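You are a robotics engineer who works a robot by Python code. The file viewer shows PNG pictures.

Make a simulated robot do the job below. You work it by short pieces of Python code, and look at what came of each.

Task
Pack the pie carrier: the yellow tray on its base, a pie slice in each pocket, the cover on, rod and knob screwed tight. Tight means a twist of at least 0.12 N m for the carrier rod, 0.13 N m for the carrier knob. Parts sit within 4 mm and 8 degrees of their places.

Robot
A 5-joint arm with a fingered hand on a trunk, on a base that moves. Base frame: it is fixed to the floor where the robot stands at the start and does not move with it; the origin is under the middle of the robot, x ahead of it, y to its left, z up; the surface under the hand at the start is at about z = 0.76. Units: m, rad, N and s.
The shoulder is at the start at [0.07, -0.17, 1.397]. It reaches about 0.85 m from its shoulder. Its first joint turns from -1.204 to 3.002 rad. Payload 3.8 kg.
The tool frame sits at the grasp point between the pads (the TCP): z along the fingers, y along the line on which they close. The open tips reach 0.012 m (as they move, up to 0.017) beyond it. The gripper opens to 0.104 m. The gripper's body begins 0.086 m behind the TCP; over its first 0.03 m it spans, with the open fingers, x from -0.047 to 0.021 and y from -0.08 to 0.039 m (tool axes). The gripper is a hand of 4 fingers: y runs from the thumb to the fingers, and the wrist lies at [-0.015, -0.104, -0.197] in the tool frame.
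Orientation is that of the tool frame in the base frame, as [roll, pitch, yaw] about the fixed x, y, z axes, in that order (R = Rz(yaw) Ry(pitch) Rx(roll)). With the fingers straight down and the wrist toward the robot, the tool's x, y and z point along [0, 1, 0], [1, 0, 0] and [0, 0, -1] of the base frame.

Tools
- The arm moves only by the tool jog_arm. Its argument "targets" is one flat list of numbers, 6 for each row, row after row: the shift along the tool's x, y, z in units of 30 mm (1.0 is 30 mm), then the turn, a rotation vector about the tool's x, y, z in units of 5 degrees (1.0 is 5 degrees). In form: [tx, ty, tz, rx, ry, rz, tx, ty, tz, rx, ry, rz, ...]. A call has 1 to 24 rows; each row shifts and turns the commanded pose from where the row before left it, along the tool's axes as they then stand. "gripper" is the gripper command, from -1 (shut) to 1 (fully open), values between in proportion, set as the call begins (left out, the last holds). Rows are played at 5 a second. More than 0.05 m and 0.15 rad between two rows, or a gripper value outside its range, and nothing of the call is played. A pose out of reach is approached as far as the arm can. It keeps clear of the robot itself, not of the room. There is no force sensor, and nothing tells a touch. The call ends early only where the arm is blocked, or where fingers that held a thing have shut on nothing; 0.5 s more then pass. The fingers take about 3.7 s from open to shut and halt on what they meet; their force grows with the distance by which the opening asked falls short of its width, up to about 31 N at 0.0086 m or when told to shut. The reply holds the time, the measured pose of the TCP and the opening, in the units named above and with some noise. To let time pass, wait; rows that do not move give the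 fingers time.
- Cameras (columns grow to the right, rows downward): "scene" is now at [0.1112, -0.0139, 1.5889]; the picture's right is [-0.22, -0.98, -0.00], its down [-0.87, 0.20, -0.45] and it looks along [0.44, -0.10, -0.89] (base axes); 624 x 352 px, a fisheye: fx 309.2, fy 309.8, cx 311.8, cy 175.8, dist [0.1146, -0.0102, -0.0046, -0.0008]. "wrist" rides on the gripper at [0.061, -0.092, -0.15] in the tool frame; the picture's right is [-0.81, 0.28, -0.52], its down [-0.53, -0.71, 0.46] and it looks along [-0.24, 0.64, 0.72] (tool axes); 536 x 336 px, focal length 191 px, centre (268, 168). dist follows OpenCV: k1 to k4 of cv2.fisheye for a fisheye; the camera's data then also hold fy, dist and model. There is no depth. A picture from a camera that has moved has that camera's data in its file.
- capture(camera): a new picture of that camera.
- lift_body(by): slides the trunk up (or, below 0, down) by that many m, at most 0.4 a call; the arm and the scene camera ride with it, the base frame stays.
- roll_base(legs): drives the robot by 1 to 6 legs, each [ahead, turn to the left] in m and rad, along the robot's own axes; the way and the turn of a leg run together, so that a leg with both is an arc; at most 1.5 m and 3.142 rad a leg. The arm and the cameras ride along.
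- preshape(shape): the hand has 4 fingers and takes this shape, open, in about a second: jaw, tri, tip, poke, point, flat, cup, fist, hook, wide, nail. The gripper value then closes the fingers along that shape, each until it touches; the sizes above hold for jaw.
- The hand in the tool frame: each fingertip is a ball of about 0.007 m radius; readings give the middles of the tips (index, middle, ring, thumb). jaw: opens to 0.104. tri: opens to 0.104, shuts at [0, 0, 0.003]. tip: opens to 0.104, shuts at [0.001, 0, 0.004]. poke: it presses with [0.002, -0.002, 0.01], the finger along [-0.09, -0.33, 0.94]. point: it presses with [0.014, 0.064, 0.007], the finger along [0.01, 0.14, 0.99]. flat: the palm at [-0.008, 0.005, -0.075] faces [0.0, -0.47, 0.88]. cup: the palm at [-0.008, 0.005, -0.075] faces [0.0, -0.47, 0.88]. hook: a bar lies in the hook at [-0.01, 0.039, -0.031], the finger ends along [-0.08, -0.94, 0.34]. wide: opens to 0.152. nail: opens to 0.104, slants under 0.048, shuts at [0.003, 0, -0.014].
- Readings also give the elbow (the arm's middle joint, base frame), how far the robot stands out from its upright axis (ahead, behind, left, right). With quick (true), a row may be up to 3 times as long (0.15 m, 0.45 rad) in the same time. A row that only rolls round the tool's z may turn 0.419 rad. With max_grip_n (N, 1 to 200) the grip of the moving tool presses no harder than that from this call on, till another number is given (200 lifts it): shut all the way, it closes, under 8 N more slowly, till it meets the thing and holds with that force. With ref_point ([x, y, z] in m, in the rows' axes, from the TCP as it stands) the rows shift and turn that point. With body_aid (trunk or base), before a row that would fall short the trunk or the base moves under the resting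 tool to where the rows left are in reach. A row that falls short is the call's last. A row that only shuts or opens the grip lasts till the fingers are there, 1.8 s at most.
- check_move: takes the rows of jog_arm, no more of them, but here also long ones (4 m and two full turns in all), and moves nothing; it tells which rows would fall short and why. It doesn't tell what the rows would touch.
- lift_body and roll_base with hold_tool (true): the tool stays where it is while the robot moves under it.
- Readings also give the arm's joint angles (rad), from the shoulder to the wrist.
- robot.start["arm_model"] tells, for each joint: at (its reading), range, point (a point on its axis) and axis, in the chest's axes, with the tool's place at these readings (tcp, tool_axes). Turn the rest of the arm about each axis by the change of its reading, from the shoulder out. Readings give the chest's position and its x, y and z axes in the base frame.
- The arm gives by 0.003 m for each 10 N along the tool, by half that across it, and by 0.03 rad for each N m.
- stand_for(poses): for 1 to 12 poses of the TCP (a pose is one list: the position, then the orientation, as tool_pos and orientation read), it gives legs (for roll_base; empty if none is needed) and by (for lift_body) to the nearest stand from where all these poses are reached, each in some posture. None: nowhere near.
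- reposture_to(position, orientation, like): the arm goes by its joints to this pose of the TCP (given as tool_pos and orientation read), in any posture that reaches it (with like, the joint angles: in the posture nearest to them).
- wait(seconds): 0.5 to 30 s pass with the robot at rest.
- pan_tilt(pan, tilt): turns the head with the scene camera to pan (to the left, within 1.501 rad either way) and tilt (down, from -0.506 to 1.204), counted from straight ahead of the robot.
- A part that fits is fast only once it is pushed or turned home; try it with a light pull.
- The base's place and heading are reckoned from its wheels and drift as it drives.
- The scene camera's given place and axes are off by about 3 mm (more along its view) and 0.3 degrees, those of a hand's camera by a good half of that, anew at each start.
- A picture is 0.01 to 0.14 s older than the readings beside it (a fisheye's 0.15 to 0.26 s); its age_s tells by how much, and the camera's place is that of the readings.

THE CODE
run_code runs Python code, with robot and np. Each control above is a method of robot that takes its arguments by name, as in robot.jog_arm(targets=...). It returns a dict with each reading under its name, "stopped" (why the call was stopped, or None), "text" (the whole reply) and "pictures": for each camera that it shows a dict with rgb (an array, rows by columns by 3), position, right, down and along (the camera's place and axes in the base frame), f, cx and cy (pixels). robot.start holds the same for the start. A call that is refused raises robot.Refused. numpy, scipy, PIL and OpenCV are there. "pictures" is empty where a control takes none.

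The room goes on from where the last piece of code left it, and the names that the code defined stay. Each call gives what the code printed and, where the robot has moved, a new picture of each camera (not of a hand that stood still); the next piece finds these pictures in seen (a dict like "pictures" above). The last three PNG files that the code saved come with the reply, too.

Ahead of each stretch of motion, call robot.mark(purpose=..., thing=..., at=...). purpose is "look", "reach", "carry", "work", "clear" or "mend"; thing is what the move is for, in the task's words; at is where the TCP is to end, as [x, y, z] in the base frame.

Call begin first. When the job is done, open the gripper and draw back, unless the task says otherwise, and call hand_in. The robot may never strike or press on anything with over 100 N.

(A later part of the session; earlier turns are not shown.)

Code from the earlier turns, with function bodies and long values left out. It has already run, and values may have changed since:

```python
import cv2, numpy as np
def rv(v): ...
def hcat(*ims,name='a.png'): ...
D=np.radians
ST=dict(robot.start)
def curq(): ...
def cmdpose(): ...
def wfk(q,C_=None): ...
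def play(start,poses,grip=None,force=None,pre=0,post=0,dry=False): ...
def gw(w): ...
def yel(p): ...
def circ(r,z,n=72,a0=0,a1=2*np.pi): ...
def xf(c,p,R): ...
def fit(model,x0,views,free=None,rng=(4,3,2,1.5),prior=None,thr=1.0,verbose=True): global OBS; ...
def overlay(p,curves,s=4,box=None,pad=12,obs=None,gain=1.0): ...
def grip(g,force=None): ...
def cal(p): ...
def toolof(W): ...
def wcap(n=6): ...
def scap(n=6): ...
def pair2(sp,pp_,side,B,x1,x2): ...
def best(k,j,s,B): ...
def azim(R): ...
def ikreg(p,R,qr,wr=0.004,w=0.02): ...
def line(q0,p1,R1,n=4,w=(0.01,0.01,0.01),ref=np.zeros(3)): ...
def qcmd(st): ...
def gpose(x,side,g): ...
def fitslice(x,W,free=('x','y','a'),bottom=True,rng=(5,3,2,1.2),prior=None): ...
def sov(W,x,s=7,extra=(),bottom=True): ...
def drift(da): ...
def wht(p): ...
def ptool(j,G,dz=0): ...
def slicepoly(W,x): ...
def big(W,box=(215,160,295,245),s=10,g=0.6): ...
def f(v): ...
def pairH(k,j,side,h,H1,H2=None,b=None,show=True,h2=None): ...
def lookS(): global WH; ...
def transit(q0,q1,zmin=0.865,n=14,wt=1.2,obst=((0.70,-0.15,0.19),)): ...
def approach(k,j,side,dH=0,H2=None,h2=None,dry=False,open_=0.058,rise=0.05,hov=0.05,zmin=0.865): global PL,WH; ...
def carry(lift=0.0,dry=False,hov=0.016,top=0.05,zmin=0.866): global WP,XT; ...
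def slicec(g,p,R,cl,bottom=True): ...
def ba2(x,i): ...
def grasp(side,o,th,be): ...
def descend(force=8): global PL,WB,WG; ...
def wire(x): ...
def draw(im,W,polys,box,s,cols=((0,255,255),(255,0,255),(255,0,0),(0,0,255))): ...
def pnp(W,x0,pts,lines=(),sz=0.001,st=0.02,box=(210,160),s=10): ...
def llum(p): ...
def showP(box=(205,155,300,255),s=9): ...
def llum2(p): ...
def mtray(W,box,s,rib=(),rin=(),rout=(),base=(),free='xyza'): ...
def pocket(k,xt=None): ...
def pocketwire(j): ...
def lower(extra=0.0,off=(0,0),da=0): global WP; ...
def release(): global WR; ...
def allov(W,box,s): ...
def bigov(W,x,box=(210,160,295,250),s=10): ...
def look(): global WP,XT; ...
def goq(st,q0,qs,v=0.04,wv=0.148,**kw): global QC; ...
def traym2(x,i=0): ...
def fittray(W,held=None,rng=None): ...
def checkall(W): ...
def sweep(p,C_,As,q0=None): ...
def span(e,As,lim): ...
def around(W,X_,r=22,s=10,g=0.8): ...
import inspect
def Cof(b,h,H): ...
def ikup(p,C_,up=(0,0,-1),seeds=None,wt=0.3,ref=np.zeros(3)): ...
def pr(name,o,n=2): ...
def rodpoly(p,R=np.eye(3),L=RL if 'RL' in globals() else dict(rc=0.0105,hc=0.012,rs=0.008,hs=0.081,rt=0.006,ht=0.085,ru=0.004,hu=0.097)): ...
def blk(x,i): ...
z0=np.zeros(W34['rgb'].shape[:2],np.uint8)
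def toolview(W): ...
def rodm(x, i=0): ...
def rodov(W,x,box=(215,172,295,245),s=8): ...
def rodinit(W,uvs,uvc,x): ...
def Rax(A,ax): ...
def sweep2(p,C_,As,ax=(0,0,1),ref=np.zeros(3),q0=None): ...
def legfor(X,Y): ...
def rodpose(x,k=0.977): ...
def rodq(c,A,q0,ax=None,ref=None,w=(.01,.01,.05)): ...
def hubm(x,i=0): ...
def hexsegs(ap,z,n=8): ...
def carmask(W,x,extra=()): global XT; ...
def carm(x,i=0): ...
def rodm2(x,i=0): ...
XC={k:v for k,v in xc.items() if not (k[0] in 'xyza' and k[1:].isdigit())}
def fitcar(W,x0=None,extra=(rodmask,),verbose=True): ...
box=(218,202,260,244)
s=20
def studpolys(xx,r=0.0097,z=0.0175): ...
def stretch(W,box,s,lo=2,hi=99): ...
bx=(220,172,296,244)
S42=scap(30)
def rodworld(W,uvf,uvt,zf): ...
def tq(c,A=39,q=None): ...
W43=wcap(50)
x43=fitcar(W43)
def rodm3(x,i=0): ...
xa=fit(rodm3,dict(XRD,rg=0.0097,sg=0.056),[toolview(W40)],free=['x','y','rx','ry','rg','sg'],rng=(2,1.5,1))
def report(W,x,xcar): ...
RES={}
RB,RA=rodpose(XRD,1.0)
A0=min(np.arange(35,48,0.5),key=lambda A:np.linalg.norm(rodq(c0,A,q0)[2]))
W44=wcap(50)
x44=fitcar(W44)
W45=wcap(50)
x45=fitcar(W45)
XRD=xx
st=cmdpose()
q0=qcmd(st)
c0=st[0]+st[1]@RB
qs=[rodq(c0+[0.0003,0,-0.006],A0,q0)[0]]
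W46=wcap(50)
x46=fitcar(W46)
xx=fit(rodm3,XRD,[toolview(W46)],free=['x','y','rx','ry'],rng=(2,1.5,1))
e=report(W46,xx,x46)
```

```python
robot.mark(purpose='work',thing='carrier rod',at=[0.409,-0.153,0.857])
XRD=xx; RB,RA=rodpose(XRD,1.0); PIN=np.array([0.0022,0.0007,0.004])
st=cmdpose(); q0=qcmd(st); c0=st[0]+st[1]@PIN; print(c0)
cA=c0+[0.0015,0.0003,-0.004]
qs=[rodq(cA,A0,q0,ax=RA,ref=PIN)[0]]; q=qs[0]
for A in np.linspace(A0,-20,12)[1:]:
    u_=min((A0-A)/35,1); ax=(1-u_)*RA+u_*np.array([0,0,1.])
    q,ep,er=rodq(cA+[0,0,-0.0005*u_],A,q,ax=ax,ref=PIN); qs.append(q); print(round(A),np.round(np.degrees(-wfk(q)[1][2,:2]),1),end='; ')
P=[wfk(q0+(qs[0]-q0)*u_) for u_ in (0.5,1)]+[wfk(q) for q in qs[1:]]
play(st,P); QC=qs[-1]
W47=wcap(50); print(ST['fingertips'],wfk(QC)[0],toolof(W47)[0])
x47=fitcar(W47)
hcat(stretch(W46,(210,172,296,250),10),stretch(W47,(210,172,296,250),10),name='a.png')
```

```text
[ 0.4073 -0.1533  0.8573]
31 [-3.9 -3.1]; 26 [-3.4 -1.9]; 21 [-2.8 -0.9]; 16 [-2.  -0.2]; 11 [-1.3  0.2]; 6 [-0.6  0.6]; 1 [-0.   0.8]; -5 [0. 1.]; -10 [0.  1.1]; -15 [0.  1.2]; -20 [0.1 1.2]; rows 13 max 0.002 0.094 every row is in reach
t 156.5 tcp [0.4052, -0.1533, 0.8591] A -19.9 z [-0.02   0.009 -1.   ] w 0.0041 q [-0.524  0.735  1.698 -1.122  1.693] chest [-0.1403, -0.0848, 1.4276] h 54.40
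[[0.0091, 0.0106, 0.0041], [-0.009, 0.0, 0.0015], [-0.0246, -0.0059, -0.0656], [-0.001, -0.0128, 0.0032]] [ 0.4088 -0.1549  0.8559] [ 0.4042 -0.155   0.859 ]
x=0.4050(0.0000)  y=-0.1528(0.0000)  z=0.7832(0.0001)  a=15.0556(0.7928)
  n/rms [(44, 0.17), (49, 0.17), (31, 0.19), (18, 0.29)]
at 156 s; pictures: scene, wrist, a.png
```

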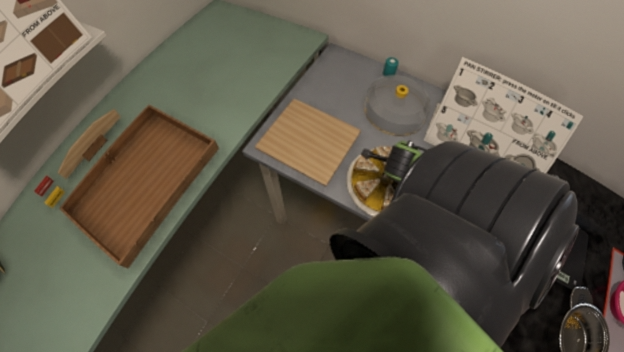

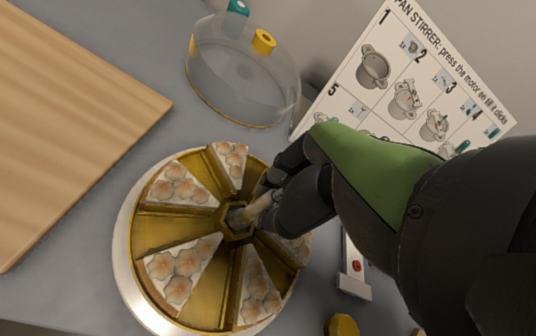

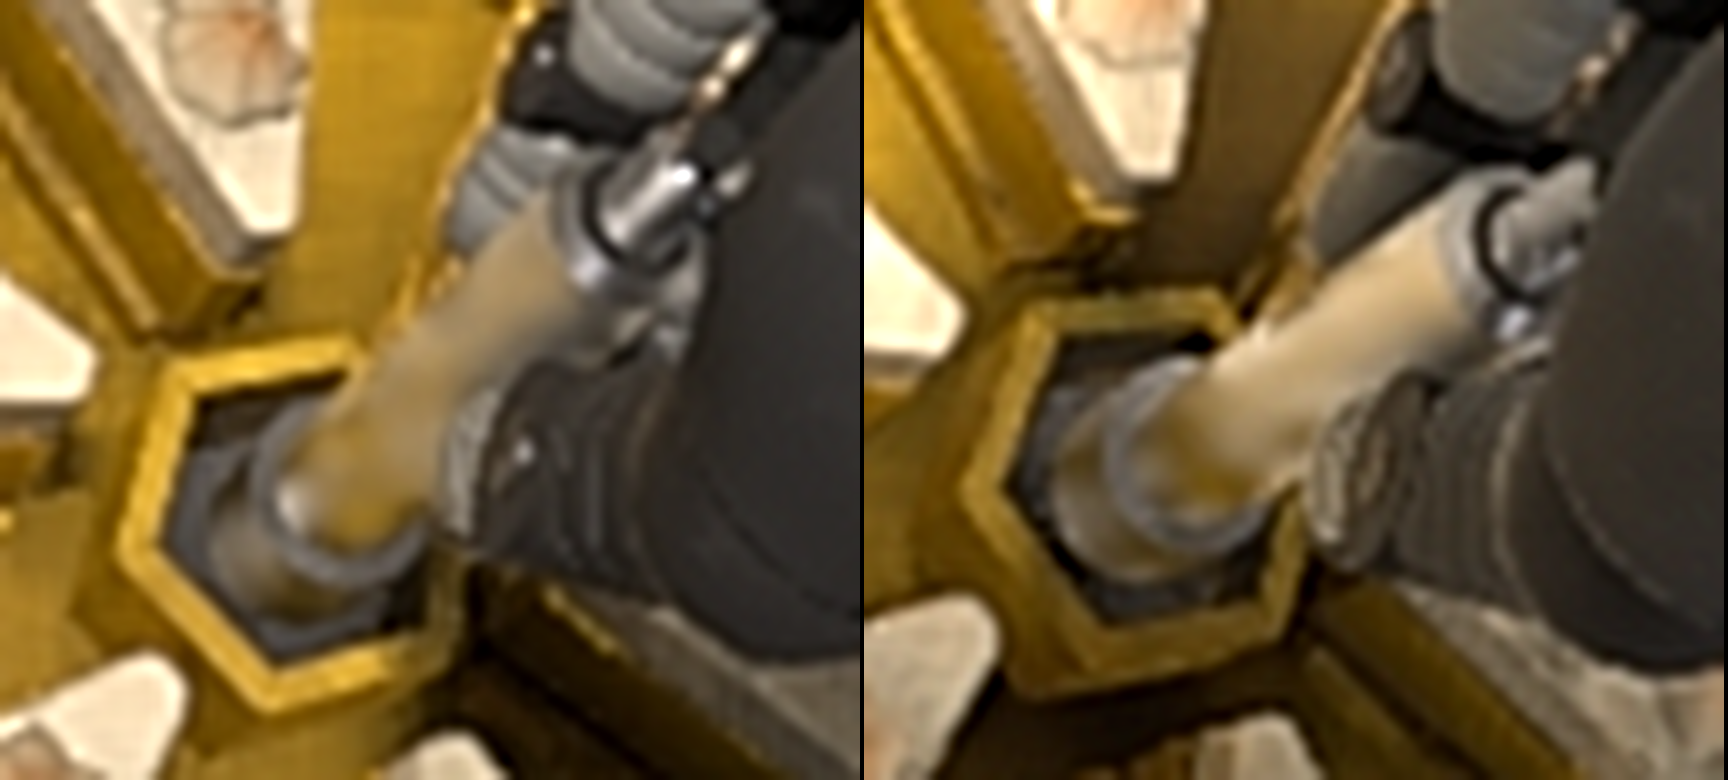

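```python
def rodw(x,i=0):
    W=x['_W']; c=np.array(W['position']); a=np.arctan2(c[1]-x['y'],c[0]-x['x'])
    R=rv(np.array([-D(x['ly']),D(x['lx']),0])); p=np.array([x['x'],x['y'],x['z']])
    return [(*xf(circ(xa['rt'],xa['sb']-xa['st'],24,a-D(100),a+D(100)),p,R),'valley',llum),(*xf(circ(xa['rg'],xa['sb']-xa['sg'],30,a-D(90),a+D(90)),p,R),'valley',yel)]
def rodfit(W,xcar,free=('z','lx','ly'),z=0.007):
    x=fit(rodw,dict(_W=W,x=xcar['x'],y=xcar['y']-0.0005,z=xcar['z']+z,lx=0,ly=0),[dict(W,mask=z0)],free=list(free),rng=(3,2,1.5,1),verbose=False)
    tp,tR=toolof(W); R=rv(np.array([-D(x['ly']),D(x['lx']),0])); p=np.array([x['x'],x['y'],x['z']]); ft=tR.T@(p-tp); at=-tR.T@R[:,2]
    print('  foot above tray z %.1f mm lean %.1f %.1f'%((x['z']-xcar['z'])*1000,x['lx'],x['ly']),'foot in hand',ft,'pinch',(ft-at*(ft[2]-0.004)/at[2])[:2]); return x
for W,xx in ((W45,x45),(W46,x46),(W47,x47)): r_=rodfit(W,xx,z=0.012 if W is W45 else 0.007); rodfit(W,xx,('z',),z=0.012 if W is W45 else 0.007)
S47=scap(30)
print(cmdpose()[0],ST['tool_pos'],wfk(curq())[0],curq()-QC)
hcat(around(S42,np.array([0.409,-0.10,0.78]),30,9),around(S47,np.array([0.409,-0.10,0.78]),30,9),overlay(W47,rodw(r_),8),name='b.png')
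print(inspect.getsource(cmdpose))
```

```text
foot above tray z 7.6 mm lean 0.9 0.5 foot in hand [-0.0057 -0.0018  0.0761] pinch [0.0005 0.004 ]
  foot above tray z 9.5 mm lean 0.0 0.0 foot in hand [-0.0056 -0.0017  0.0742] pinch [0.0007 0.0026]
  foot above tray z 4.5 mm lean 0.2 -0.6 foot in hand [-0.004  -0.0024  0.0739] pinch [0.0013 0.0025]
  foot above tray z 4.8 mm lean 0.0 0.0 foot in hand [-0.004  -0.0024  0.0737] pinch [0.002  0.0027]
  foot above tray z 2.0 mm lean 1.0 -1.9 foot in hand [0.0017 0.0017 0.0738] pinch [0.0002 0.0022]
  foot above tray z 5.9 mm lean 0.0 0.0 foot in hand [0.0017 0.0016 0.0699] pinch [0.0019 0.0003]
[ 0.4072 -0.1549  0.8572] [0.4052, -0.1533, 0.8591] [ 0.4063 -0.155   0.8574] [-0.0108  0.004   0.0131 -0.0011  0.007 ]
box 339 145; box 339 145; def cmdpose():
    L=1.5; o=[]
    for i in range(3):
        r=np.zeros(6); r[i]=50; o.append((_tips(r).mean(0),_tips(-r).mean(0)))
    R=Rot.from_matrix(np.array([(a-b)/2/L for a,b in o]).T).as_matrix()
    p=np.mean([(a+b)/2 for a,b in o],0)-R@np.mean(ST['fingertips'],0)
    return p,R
at 156 s; pictures: scene, wrist, b.png
```

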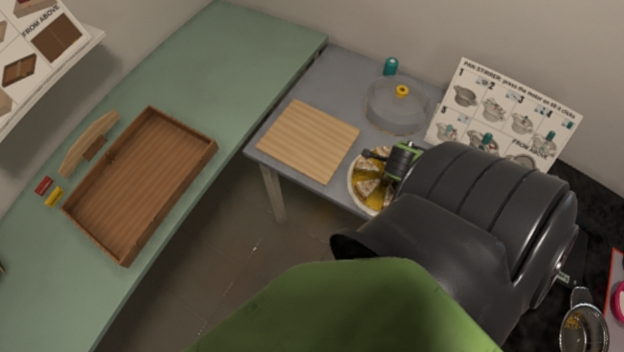

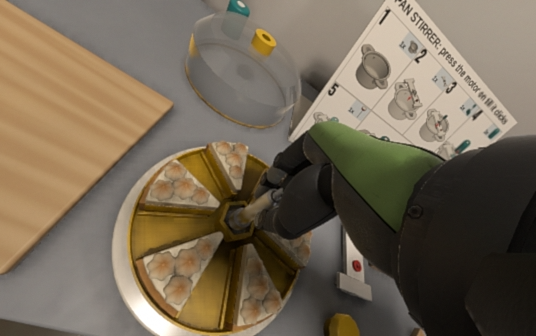

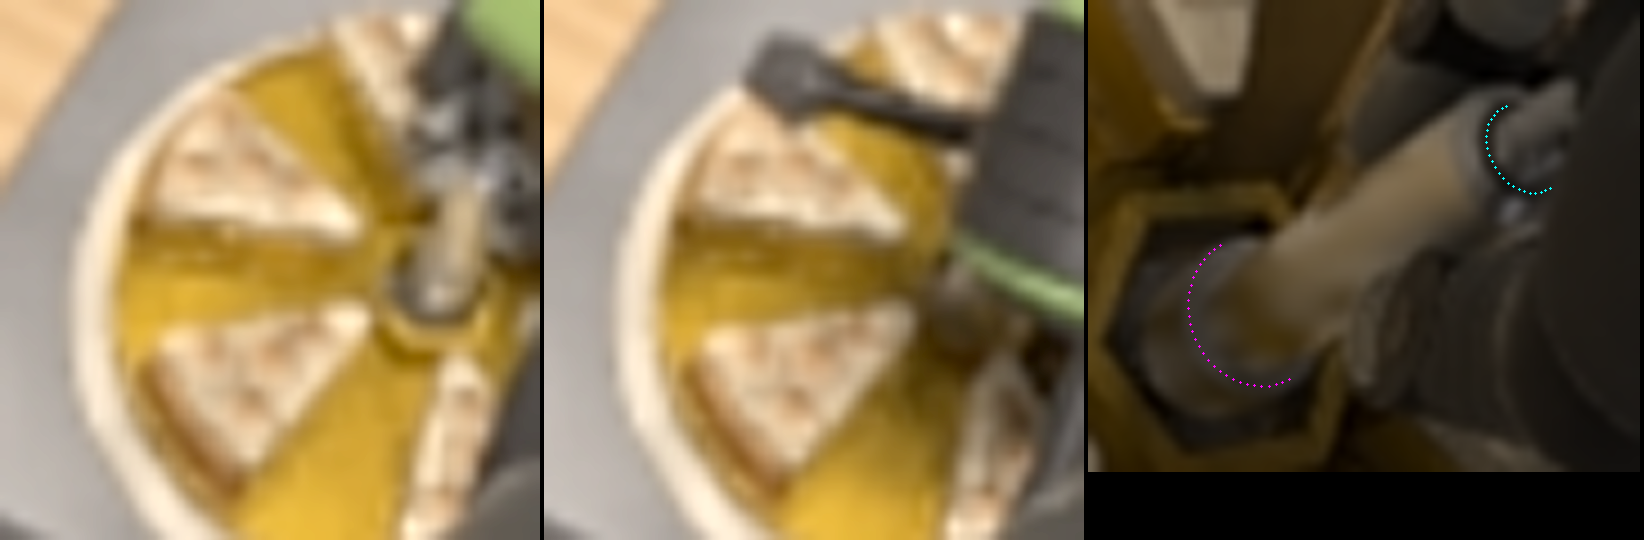

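```python
ZA=np.array([0,0,1.])
def twist(A1,d=(0,0,0),step=7.5,ref=None,ax=ZA,dry=False,dfirst=None,**kw):
    """turn about the upright axis through ref, with a shift d spread over the way (dfirst: over the first rows)"""
    global QC
    ref=PIN if ref is None else ref
    st=cmdpose(); q=qcmd(st); p0,R0=wfk(q); c0=p0+R0@ref; Aa=np.degrees(azim(R0)); n=max(int(np.ceil(abs(A1-Aa)/step)),1); P=[]; T=[]; a0=-R0[2]
    for i in range(1,n+1):
        u_=i/n; b_=min(i/3,1) if n>=3 else u_
        q,ep,er=rodq(c0+u_*np.array(d)+(0 if dfirst is None else min(i/2,1)*np.array(dfirst)),Aa+u_*(A1-Aa),q,ax=(1-b_)*a0+b_*ax,ref=ref); P.append(wfk(q)); T.append(np.degrees(-P[-1][1][2,:2]))
    print('  tilt in hand',np.round(T[0],1),np.round(T[len(T)//2],1),np.round(T[-1],1),'axis cmd',c0,'->',P[-1][0]+P[-1][1]@ref)
    if not dry: QC=q
    return play(st,P,dry=dry,**kw)
def seerod(n=30):
    global WC,XCC
    WC=wcap(n); XCC=fitcar(WC,dict(XC,**{k:XCC[k] for k in 'xya'}),verbose=False); st=cmdpose(); tp,tR=toolof(WC)
    print('  car',np.round([XCC[k] for k in 'xyza'],4),'cmd',st[0],'tool',tp,'tips',ST['fingertips'])
    rodfit(WC,XCC,z=0.005); return rodfit(WC,XCC,('z',),z=0.005)
XCC=x47
twist(-72,d=(-0.001,0,-0.0005),step=6)
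r_=seerod(); W48=WC
hcat(stretch(W47,(210,172,296,250),10),stretch(W48,(210,172,296,250),10),name='a.png')
```

```text
tilt in hand [0.1 1.1] [-0. -0.] [-0.9 -3. ] axis cmd [ 0.4085 -0.153   0.8531] -> [ 0.4075 -0.153   0.8526]
rows 9 max 0.000 0.102 every row is in reach
t 159.1 tcp [0.4033, -0.152, 0.858] A -72.1 z [ 0.033 -0.043 -0.999] w 0.0037 q [-0.187  0.569  1.503 -1.728  2.201] chest [-0.1406, -0.0846, 1.4275] h 54.41
  car [ 0.4054 -0.1527  0.7815 13.7994] cmd [ 0.4051 -0.153   0.8563] tool [ 0.4033 -0.1535  0.8574] tips [[0.0091, 0.0106, 0.0041], [-0.0093, 0.0013, 0.0013], [-0.0246, -0.0059, -0.0656], [-0.001, -0.0128, 0.0032]]
  foot above tray z 5.6 mm lean -0.3 -0.5 foot in hand [ 0.0009 -0.0034  0.0702] pinch [0.0015 0.0006]
  foot above tray z 6.6 mm lean 0.0 0.0 foot in hand [ 0.0009 -0.0034  0.0692] pinch [0.0021 0.0001]
at 159 s; pictures: scene, wrist, a.png
```

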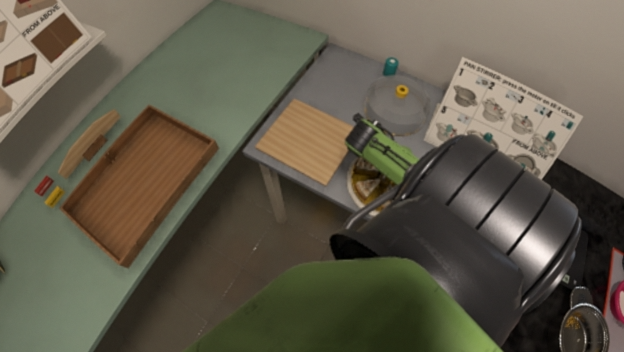

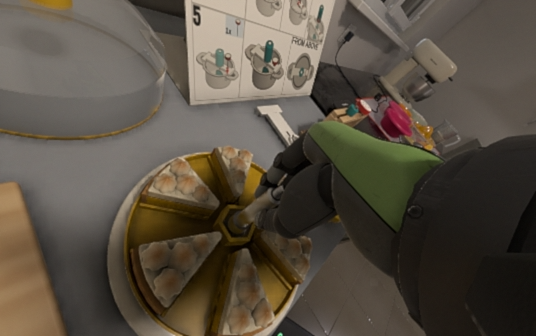

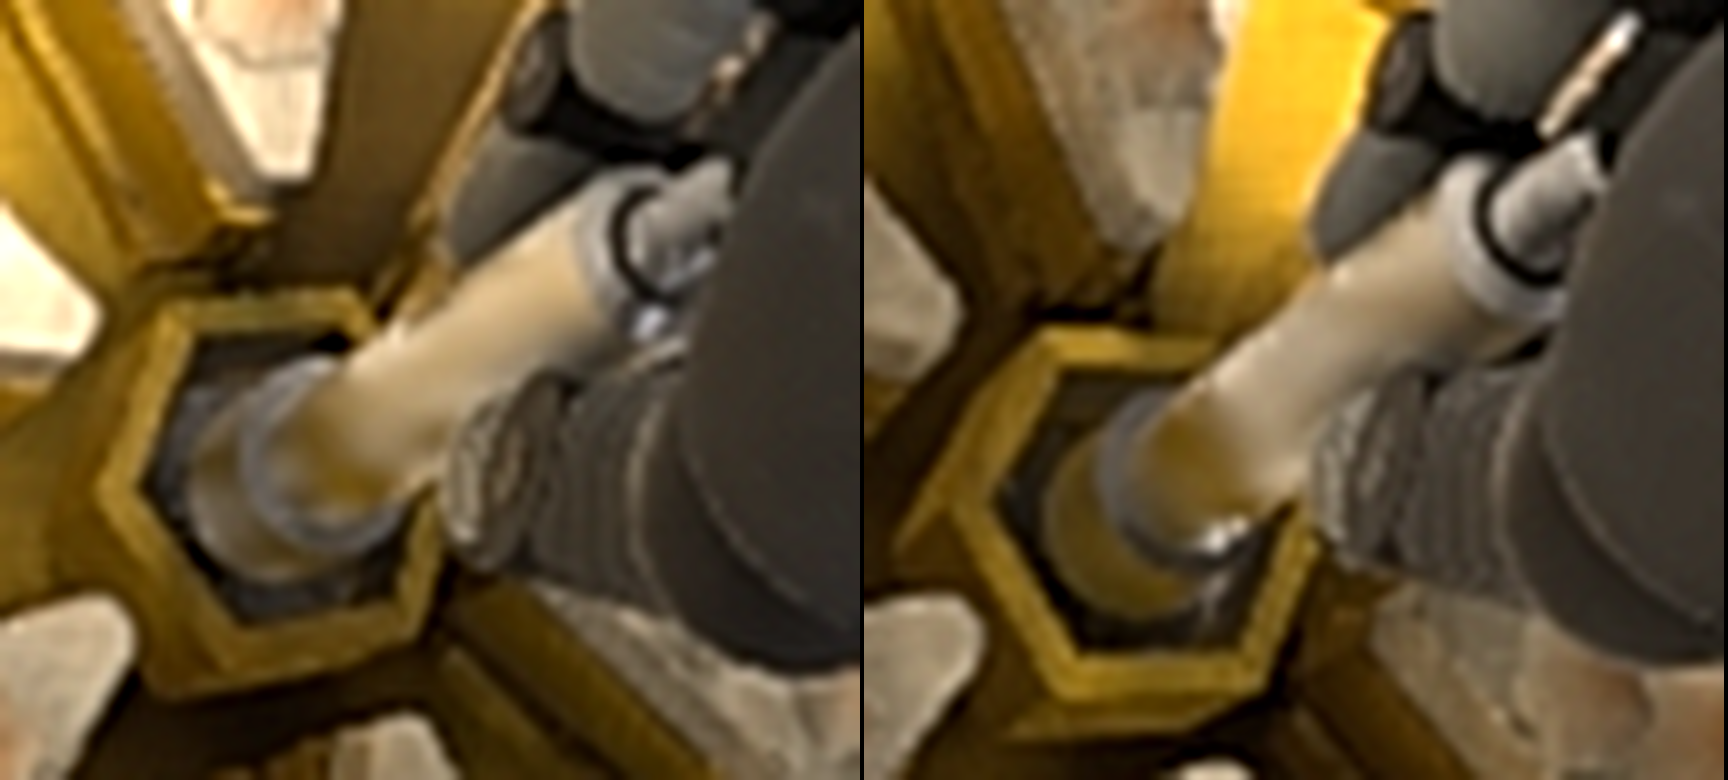

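```python
PIN=np.array([-0.003,0.0,0.004])
def back(c,A1=38,w=0.031,pre=1):
    st=cmdpose(); c0=st[0]+st[1]@PIN
    return twist(A1,d=np.array(c)-c0,step=8,grip=gw(w),pre=pre)
back([0.4085,-0.1528,0.8555])
r_=seerod(); W49=WC
hcat(stretch(W49,(210,162,296,256),9),name='a.png')
```

```text
tilt in hand [-0.5 -1.7] [0.  1.2] [ 1.  -3.3] axis cmd [ 0.4024 -0.1541  0.8522] -> [ 0.4085 -0.1528  0.8555]
rows 15 max 0.001 0.139 every row is in reach
t 163.5 tcp [0.4055, -0.1506, 0.859] A 38.3 z [ 0.058  0.021 -0.998] w 0.0296 q [-0.735  0.909  1.571 -0.251  1.098] chest [-0.1407, -0.0856, 1.4294] h 54.41
  car [ 0.4092 -0.1526  0.7829 14.8056] cmd [ 0.4064 -0.1497  0.8591] tool [ 0.4065 -0.1516  0.859 ] tips [[0.0076, 0.0223, 0.0041], [-0.0101, 0.0217, 0.0041], [-0.025, -0.007, -0.0547], [0.0001, -0.0247, 0.0025]]
  foot above tray z 0.4 mm lean 3.1 0.2 foot in hand [-0.0012 -0.0031  0.0756] pinch [-0.0049  0.0042]
  foot above tray z 5.7 mm lean 0.0 0.0 foot in hand [-0.0013 -0.0028  0.0704] pinch [-0.0027  0.001 ]
at 164 s; pictures: scene, wrist, a.png
```

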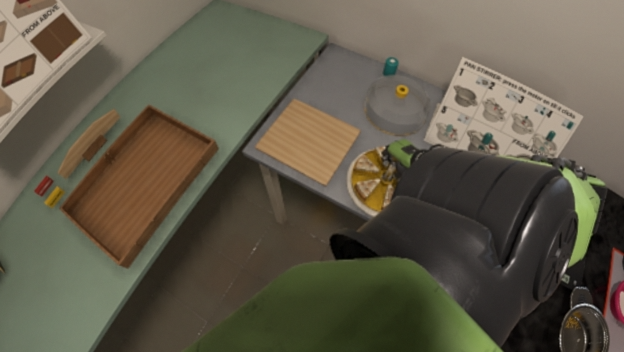

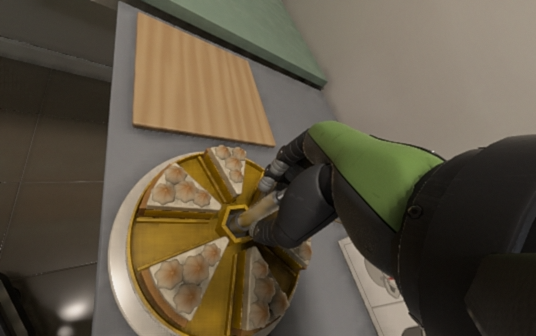

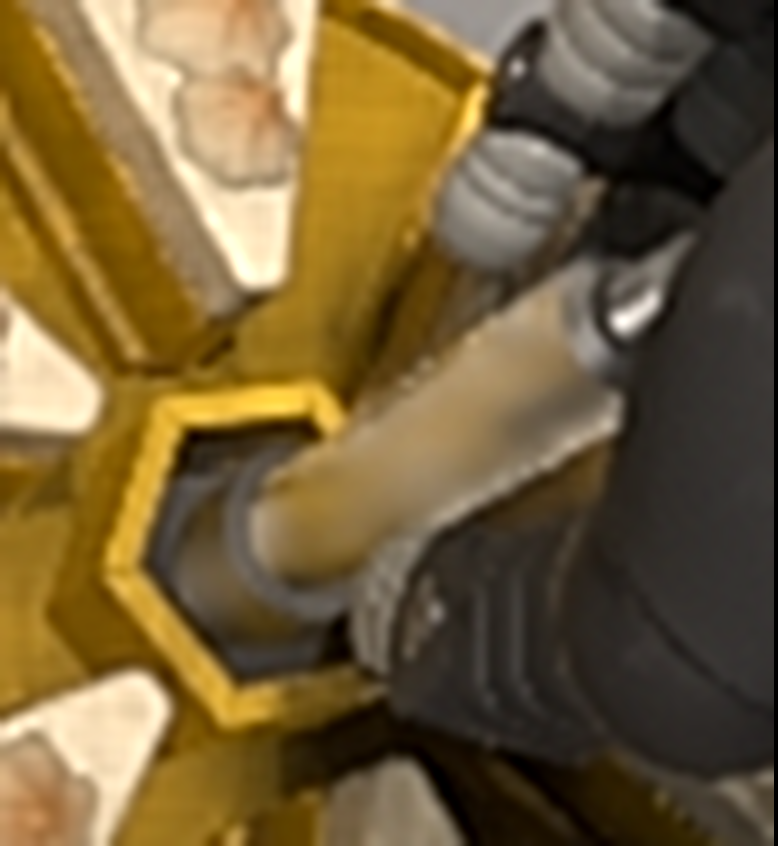

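```python
grip(-1,18)
tips=np.array(ST['fingertips'])
if tips[3,1]<-0.008 and max(tips[0,1],tips[1,1])>0.007:
    twist(-72,d=(-0.002,0,-0.002),step=7)
r_=seerod(); W50=WC
hcat(stretch(W49,(210,162,296,256),9),stretch(W50,(210,162,296,256),9),name='a.png')
```

```text
t 165.2 tcp [0.4053, -0.1506, 0.8586] A 38.0 z [ 0.057  0.02  -0.998] w 0.0046 q [-0.735  0.908  1.571 -0.253  1.101] chest [-0.141, -0.0858, 1.4294] h 54.40
[[0.0093, 0.0088, 0.0038], [-0.009, 0.0098, 0.0045], [-0.025, -0.0069, -0.0609], [-0.0001, -0.012, 0.0033]]
  tilt in hand [ 0.7 -2.2] [0.  1.3] [-0.8 -2.8] axis cmd [ 0.408  -0.1523  0.8552] -> [ 0.406  -0.1523  0.8532]
rows 16 max 0.000 0.122 every row is in reach
t 168.8 tcp [0.4078, -0.1507, 0.8583] A -71.8 z [ 0.026 -0.041 -0.999] w 0.0045 q [-0.173  0.569  1.487 -1.719  2.187] chest [-0.1417, -0.0843, 1.4291] h 54.41
  car [ 0.4059 -0.1497  0.7838 14.4489] cmd [ 0.4087 -0.1516  0.8576] tool [ 0.4078 -0.148   0.8588] tips [[0.0094, 0.0085, 0.0048], [-0.0103, 0.0104, 0.0034], [-0.025, -0.004, -0.0659], [-0.0006, -0.0125, 0.0028]]
  foot above tray z 4.3 mm lean -0.5 -1.0 foot in hand [-0.0035 -0.002   0.0706] pinch [-0.0034  0.0022]
  foot above tray z 6.1 mm lean 0.0 0.0 foot in hand [-0.0035 -0.0019  0.0688] pinch [-0.0025  0.0013]
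at 169 s; pictures: scene, wrist, a.png
```

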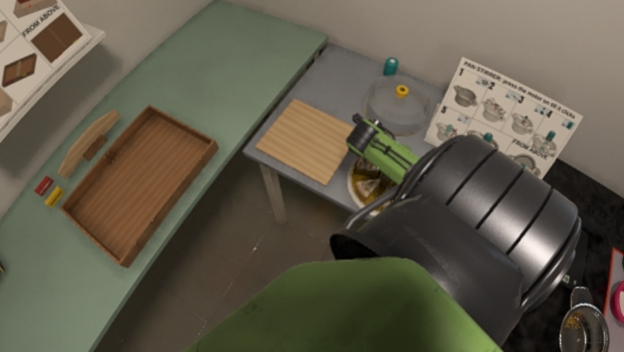

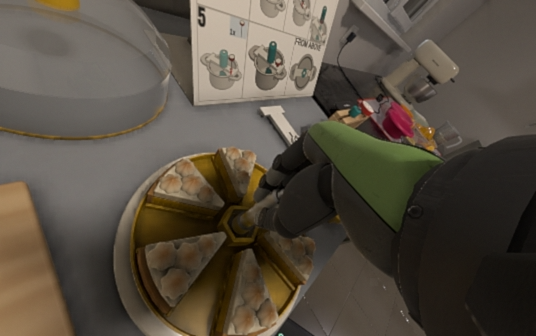

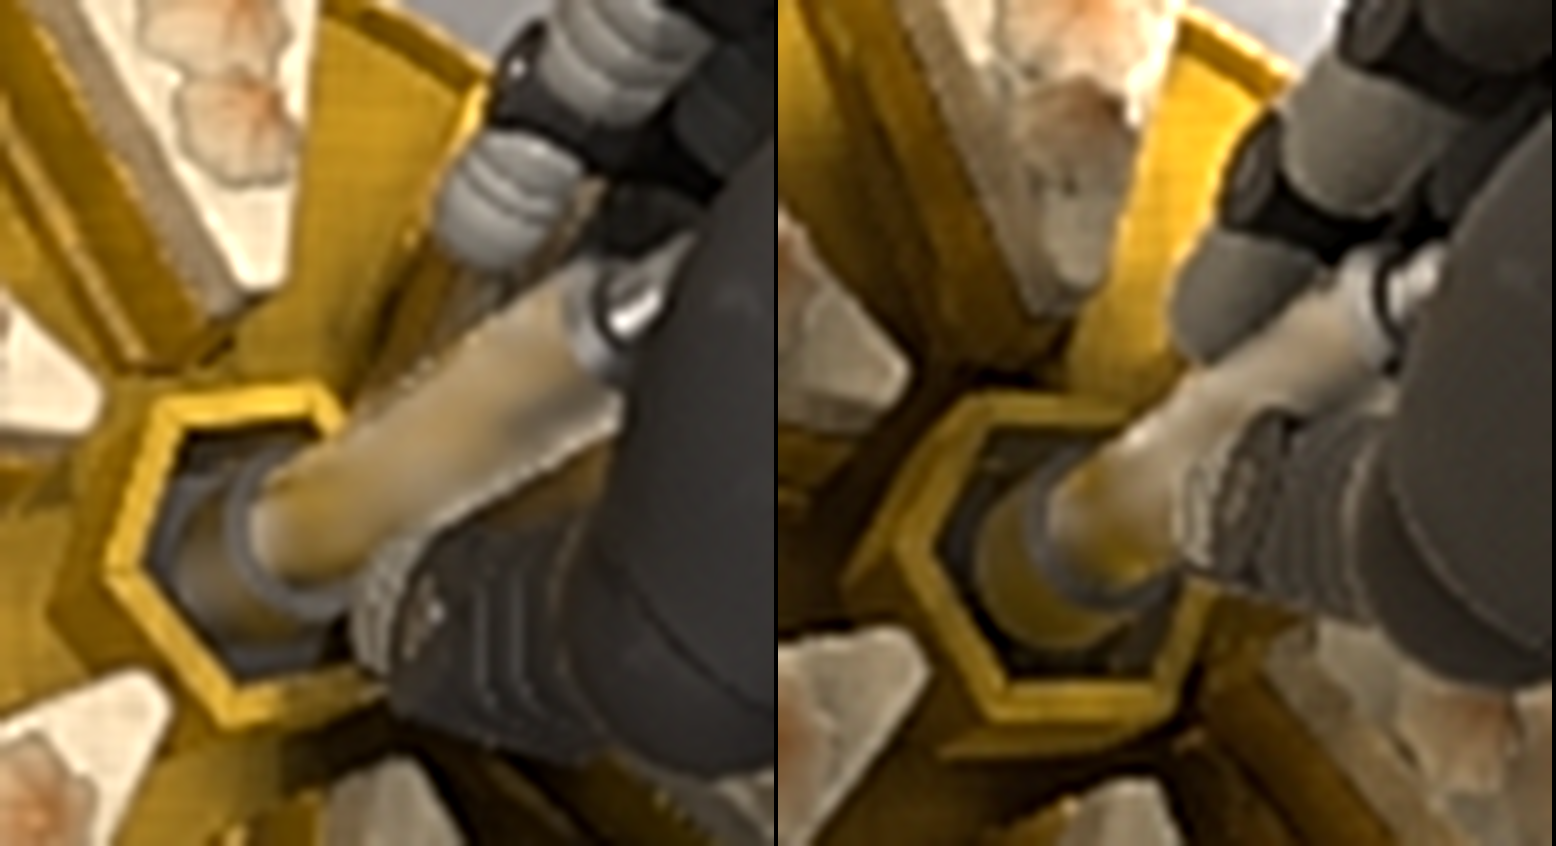

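```python
back([0.4083,-0.1526,0.8555])
grip(-1,16)
twist(-25,dfirst=(0,-0.0005,-0.003),d=(-0.001,0.0005,-0.0005),step=7)
r_=seerod(12); W51=WC
tips=np.array(ST['fingertips'])
if abs(XCC['a']-14.5)<3 and tips[3,0]>-0.0025:
    twist(-72,d=(-0.001,0,-0.0003),step=7); r_=seerod(12)
W52=WC
hcat(stretch(W51,(210,162,296,256),9),stretch(W52,(210,162,296,256),9),name='a.png')
```

```text
tilt in hand [-0.5 -1.7] [-0.   1.1] [ 1.1 -3.5] axis cmd [ 0.4059 -0.1525  0.8534] -> [ 0.4083 -0.1524  0.8554]
rows 15 max 0.000 0.140 every row is in reach
t 173.2 tcp [0.4068, -0.1487, 0.8594] A 37.9 z [ 0.056  0.018 -0.998] w 0.032 q [-0.731  0.906  1.569 -0.257  1.098] chest [-0.1397, -0.0848, 1.4284] h 54.41
t 175.3 tcp [0.4063, -0.15, 0.8584] A 38.0 z [ 0.059  0.018 -0.998] w 0.0094 q [-0.73   0.902  1.571 -0.257  1.096] chest [-0.1395, -0.0846, 1.4283] h 54.41
[[0.008, 0.0069, 0.0042], [-0.0085, 0.0088, 0.0039], [-0.0248, -0.0073, -0.0611], [0.0002, -0.014, 0.0014]]
  tilt in hand [ 0.7 -2.2] [-0.  1.] [0.1 1.4] axis cmd [ 0.4087 -0.1522  0.8544] -> [ 0.4077 -0.1522  0.8509]
rows 10 max 0.002 0.111 every row is in reach
t 177.7 tcp [0.4083, -0.1491, 0.8575] A -25.0 z [-0.02   0.007 -1.   ] w 0.0073 q [-0.471  0.705  1.682 -1.201  1.719] chest [-0.1398, -0.085, 1.4284] h 54.40
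  car [ 0.406  -0.1535  0.7823 14.3335] cmd [ 0.4084 -0.1492  0.8559] tool [ 0.4082 -0.1507  0.8566] tips [[0.0075, 0.0064, 0.0031], [-0.0081, 0.0093, 0.0035], [-0.0253, -0.0034, -0.0657], [-0.001, -0.0142, 0.0035]]
  foot above tray z 8.2 mm lean -1.1 1.1 foot in hand [-0.0037  0.0009  0.0661] pinch [-0.0033 -0.0021]
  foot above tray z 5.7 mm lean 0.0 0.0 foot in hand [-0.0037  0.001   0.0687] pinch [-0.0039 -0.0005]
  tilt in hand [0.1 1.3] [0. 0.] [-0.8 -2.7] axis cmd [ 0.407  -0.1519  0.8519] -> [ 0.406  -0.1519  0.8516]
rows 7 max 0.000 0.119 every row is in reach
t 179.5 tcp [0.4071, -0.1509, 0.8574] A -72.0 z [ 0.032 -0.04  -0.999] w 0.0063 q [-0.171  0.567  1.482 -1.717  2.194] chest [-0.1406, -0.0842, 1.4289] h 54.41
  car [ 0.4054 -0.1508  0.783  13.7264] cmd [ 0.409  -0.1508  0.8557] tool [ 0.4079 -0.1499  0.8569] tips [[0.0088, 0.0064, 0.0037], [-0.01, 0.0095, 0.0042], [-0.0253, -0.0034, -0.0657], [0.001, -0.0132, 0.0022]]
  foot above tray z 2.9 mm lean -0.7 -1.3 foot in hand [-0.0041 -0.003   0.071 ] pinch [-0.0042  0.0016]
  foot above tray z 5.3 mm lean 0.0 0.0 foot in hand [-0.004  -0.0028  0.0686] pinch [-0.0029  0.0003]
at 179 s; pictures: scene, wrist, a.png
```

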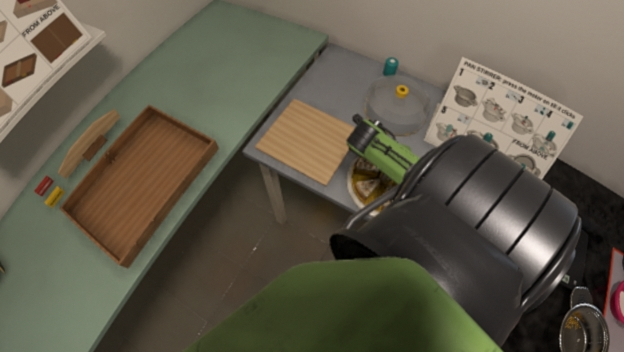

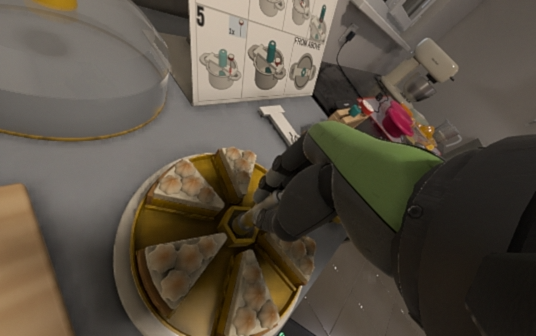

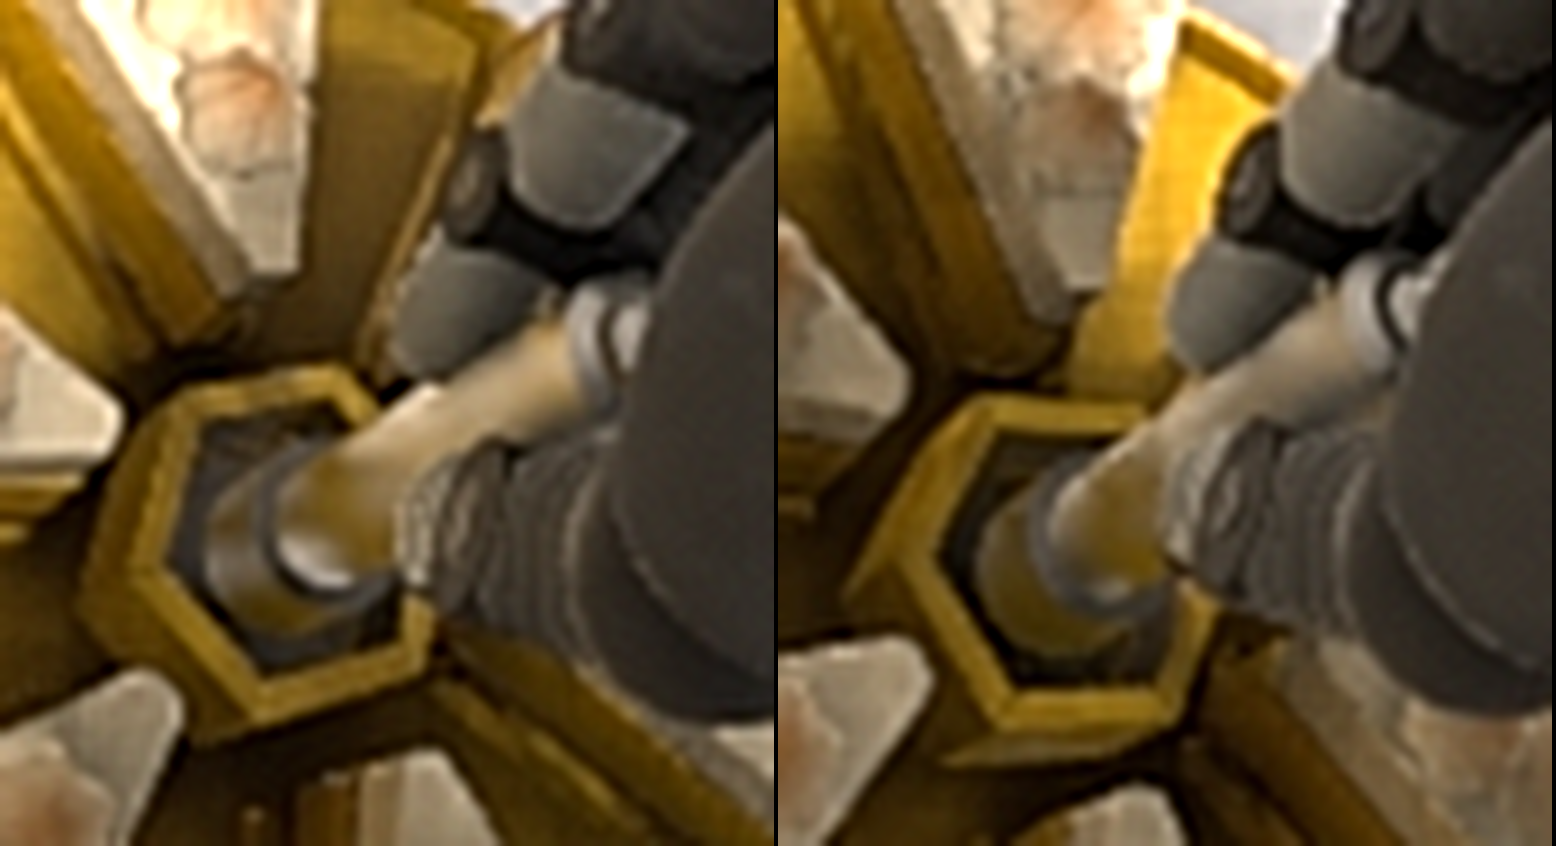

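```python
def stroke(force=16,press=0.004,stops=(-17,-72)):
    global WS
    back([0.4083,-0.1526,0.8555]); grip(-1,force); t0=np.array(ST['fingertips']); WS=[]
    for i,A in enumerate(stops):
        twist(A,dfirst=(0,-0.0005,-press) if i==0 else None,d=np.array((-0.002,0.0005,-0.0006))/len(stops),step=7)
        seerod(12); WS.append(WC); t=np.array(ST['fingertips'])
        if abs(XCC['a']-14.3)>3 or t[3,0]<-0.0025: break
    hcat(*[stretch(W,(210,162,296,256),8) for W in WS],name='a.png')
stroke()
```

```text
tilt in hand [-0.5 -1.5] [-0.   1.2] [ 1.  -3.4] axis cmd [ 0.4063 -0.1518  0.8516] -> [ 0.4083 -0.1526  0.8555]
rows 15 max 0.001 0.139 every row is in reach
t 183.7 tcp [0.4052, -0.151, 0.8597] A 38.1 z [ 0.057  0.018 -0.998] w 0.0317 q [-0.737  0.911  1.574 -0.255  1.103] chest [-0.1399, -0.0855, 1.4294] h 54.41
t 185.4 tcp [0.4054, -0.1504, 0.8601] A 37.8 z [ 0.056  0.019 -0.998] w 0.0078 q [-0.737  0.911  1.576 -0.258  1.108] chest [-0.1397, -0.0851, 1.4293] h 54.41
[[0.0088, 0.008, 0.0041], [-0.009, 0.0097, 0.0039], [-0.0249, -0.0075, -0.0603], [-0.0006, -0.0127, 0.003]]
  tilt in hand [ 0.6 -2.1] [-0.   0.8] [0.  1.5] axis cmd [ 0.4083 -0.1524  0.8556] -> [ 0.4073 -0.1527  0.8513]
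rows 8 max 0.002 0.122 every row is in reach
t 187.4 tcp [0.407, -0.1492, 0.8587] A -17.0 z [-0.019  0.007 -1.   ] w 0.0073 q [-0.52   0.735  1.695 -1.094  1.649] chest [-0.1403, -0.0843, 1.4293] h 54.40
  car [ 0.4061 -0.1526  0.7829 14.8979] cmd [ 0.4083 -0.1501  0.8556] tool [ 0.4066 -0.1495  0.8584] tips [[0.0092, 0.007, 0.0034], [-0.0099, 0.0091, 0.0041], [-0.0249, -0.0038, -0.0664], [-0.0013, -0.0136, 0.0028]]
  foot above tray z 1.5 mm lean 0.6 -1.7 foot in hand [-0.0036  0.0022  0.0739] pinch [-0.0054  0.002 ]
  foot above tray z 5.1 mm lean 0.0 0.0 foot in hand [-0.0036  0.0021  0.0703] pinch [-0.0036  0.0006]
  tilt in hand [0.  1.4] [0. 0.] [-0.8 -2.8] axis cmd [ 0.4072 -0.153   0.8515] -> [ 0.4062 -0.1527  0.8512]
rows 8 max 0.000 0.122 every row is in reach
t 189.5 tcp [0.4076, -0.1507, 0.8581] A -72.0 z [ 0.027 -0.043 -0.999] w 0.0069 q [-0.168  0.567  1.482 -1.721  2.189] chest [-0.1404, -0.0846, 1.4294] h 54.40
  car [ 0.406  -0.1497  0.7823 14.712 ] cmd [ 0.4088 -0.1517  0.8554] tool [ 0.4087 -0.1483  0.8572] tips [[0.0092, 0.007, 0.0034], [-0.0099, 0.0091, 0.0041], [-0.0249, -0.0038, -0.0664], [-0.0012, -0.0137, 0.0015]]
  foot above tray z 3.2 mm lean -0.8 -0.9 foot in hand [-0.0042 -0.0026  0.0716] pinch [-0.0044  0.0015]
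  foot above tray z 5.4 mm lean 0.0 0.0 foot in hand [-0.0042 -0.0025  0.0694] pinch [-0.0032  0.0007]
at 189 s; pictures: scene, wrist, a.png
```

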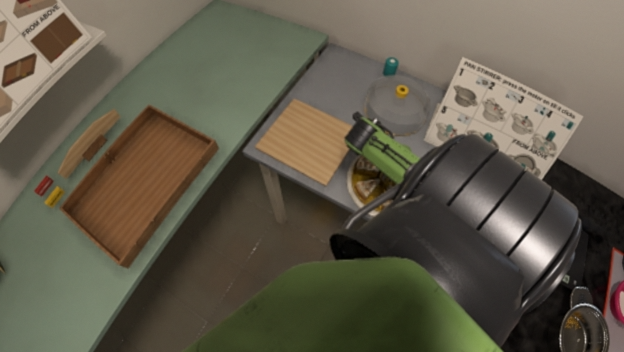

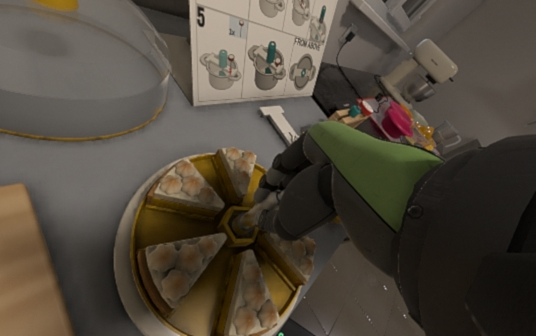

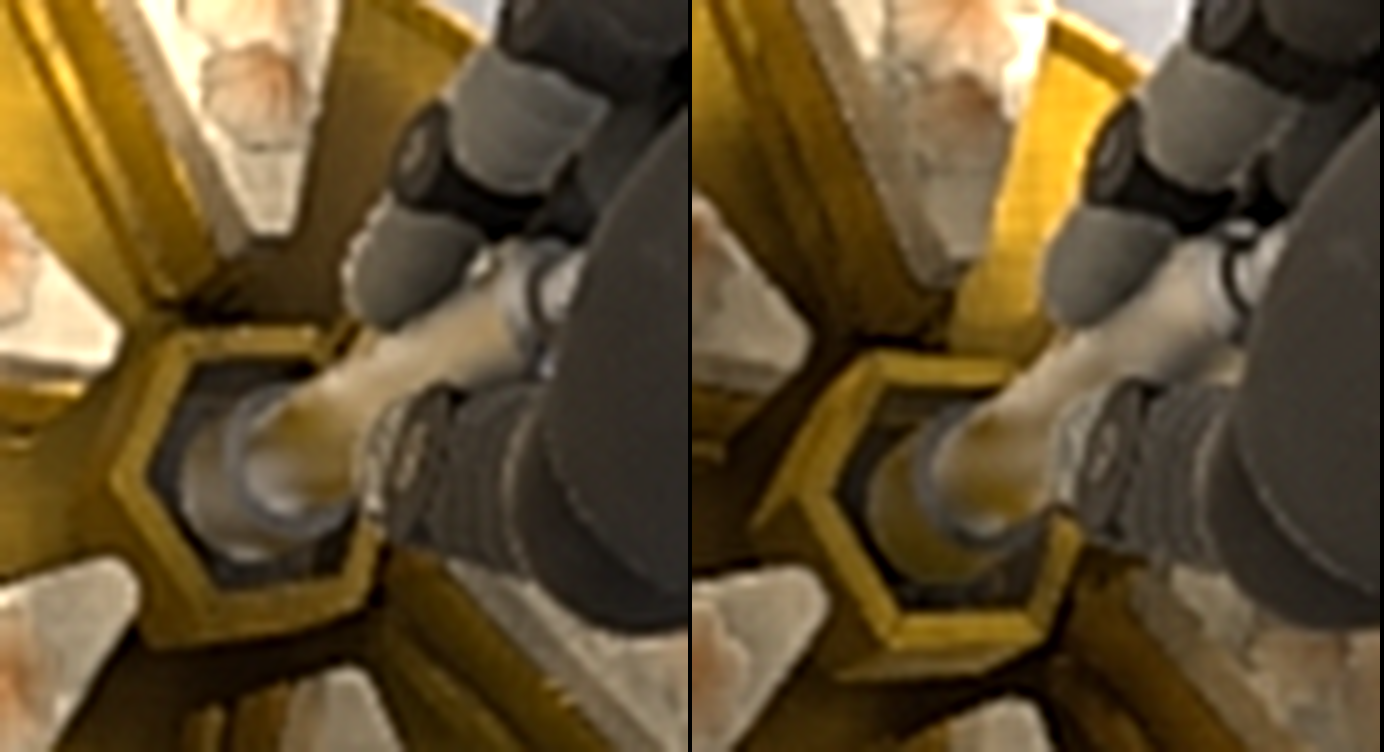

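```python
W53,W54=WS
stroke()
```

```text
tilt in hand [-0.5 -1.5] [-0.   1.2] [ 1.1 -3.4] axis cmd [ 0.4061 -0.1528  0.8513] -> [ 0.4083 -0.1526  0.8555]
rows 15 max 0.000 0.140 every row is in reach
t 193.7 tcp [0.4068, -0.1491, 0.86] A 38.1 z [ 0.057  0.021 -0.998] w 0.0317 q [-0.737  0.913  1.574 -0.255  1.107] chest [-0.1393, -0.0858, 1.4289] h 54.41
t 196.0 tcp [0.4059, -0.1494, 0.8594] A 37.9 z [ 0.054  0.021 -0.998] w 0.0082 q [-0.735  0.911  1.576 -0.258  1.108] chest [-0.1394, -0.0853, 1.4289] h 54.41
[[0.0091, 0.0068, 0.0038], [-0.0084, 0.0098, 0.0039], [-0.025, -0.0072, -0.0613], [0.0007, -0.0136, 0.0031]]
  tilt in hand [ 0.7 -2.1] [-0.   0.8] [0.  1.5] axis cmd [ 0.4086 -0.1527  0.8556] -> [ 0.4076 -0.1529  0.8513]
rows 8 max 0.002 0.122 every row is in reach
t 198.0 tcp [0.4091, -0.1505, 0.8581] A -16.8 z [-0.019  0.006 -1.   ] w 0.007 q [-0.522  0.737  1.695 -1.091  1.649] chest [-0.1414, -0.0837, 1.4276] h 54.40
  car [ 0.4066 -0.1529  0.7831 14.4769] cmd [ 0.4081 -0.1499  0.8554] tool [ 0.4075 -0.1501  0.8589] tips [[0.0094, 0.0065, 0.0036], [-0.0088, 0.0084, 0.0028], [-0.0256, -0.0037, -0.066], [-0.0012, -0.0138, 0.0019]]
  foot above tray z 9.5 mm lean -1.5 1.4 foot in hand [-0.0035  0.0015  0.0663] pinch [-0.0025 -0.0019]
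  foot above tray z 5.4 mm lean 0.0 0.0 foot in hand [-0.0035  0.0016  0.0705] pinch [-0.0035  0.0002]
  tilt in hand [0.  1.3] [-0.  -0.1] [-0.9 -2.9] axis cmd [ 0.407  -0.1527  0.8513] -> [ 0.406  -0.1524  0.8509]
rows 8 max 0.000 0.122 every row is in reach
t 200.0 tcp [0.4094, -0.1509, 0.8578] A -72.2 z [ 0.027 -0.046 -0.999] w 0.0069 q [-0.166  0.569  1.478 -1.724  2.187] chest [-0.1416, -0.0834, 1.4276] h 54.40
  car [ 0.4054 -0.1506  0.7828 14.576 ] cmd [ 0.4089 -0.151   0.8553] tool [ 0.4081 -0.1494  0.8579] tips [[0.0097, 0.0066, 0.0036], [-0.0102, 0.0095, 0.0025], [-0.0256, -0.0037, -0.066], [-0.0011, -0.0131, 0.0021]]
  foot above tray z 2.4 mm lean -0.9 -1.2 foot in hand [-0.0041 -0.0031  0.0726] pinch [-0.0046  0.0016]
  foot above tray z 5.0 mm lean 0.0 0.0 foot in hand [-0.0041 -0.0029  0.0699] pinch [-0.0032  0.0005]
at 200 s; pictures: scene, wrist, a.png
```

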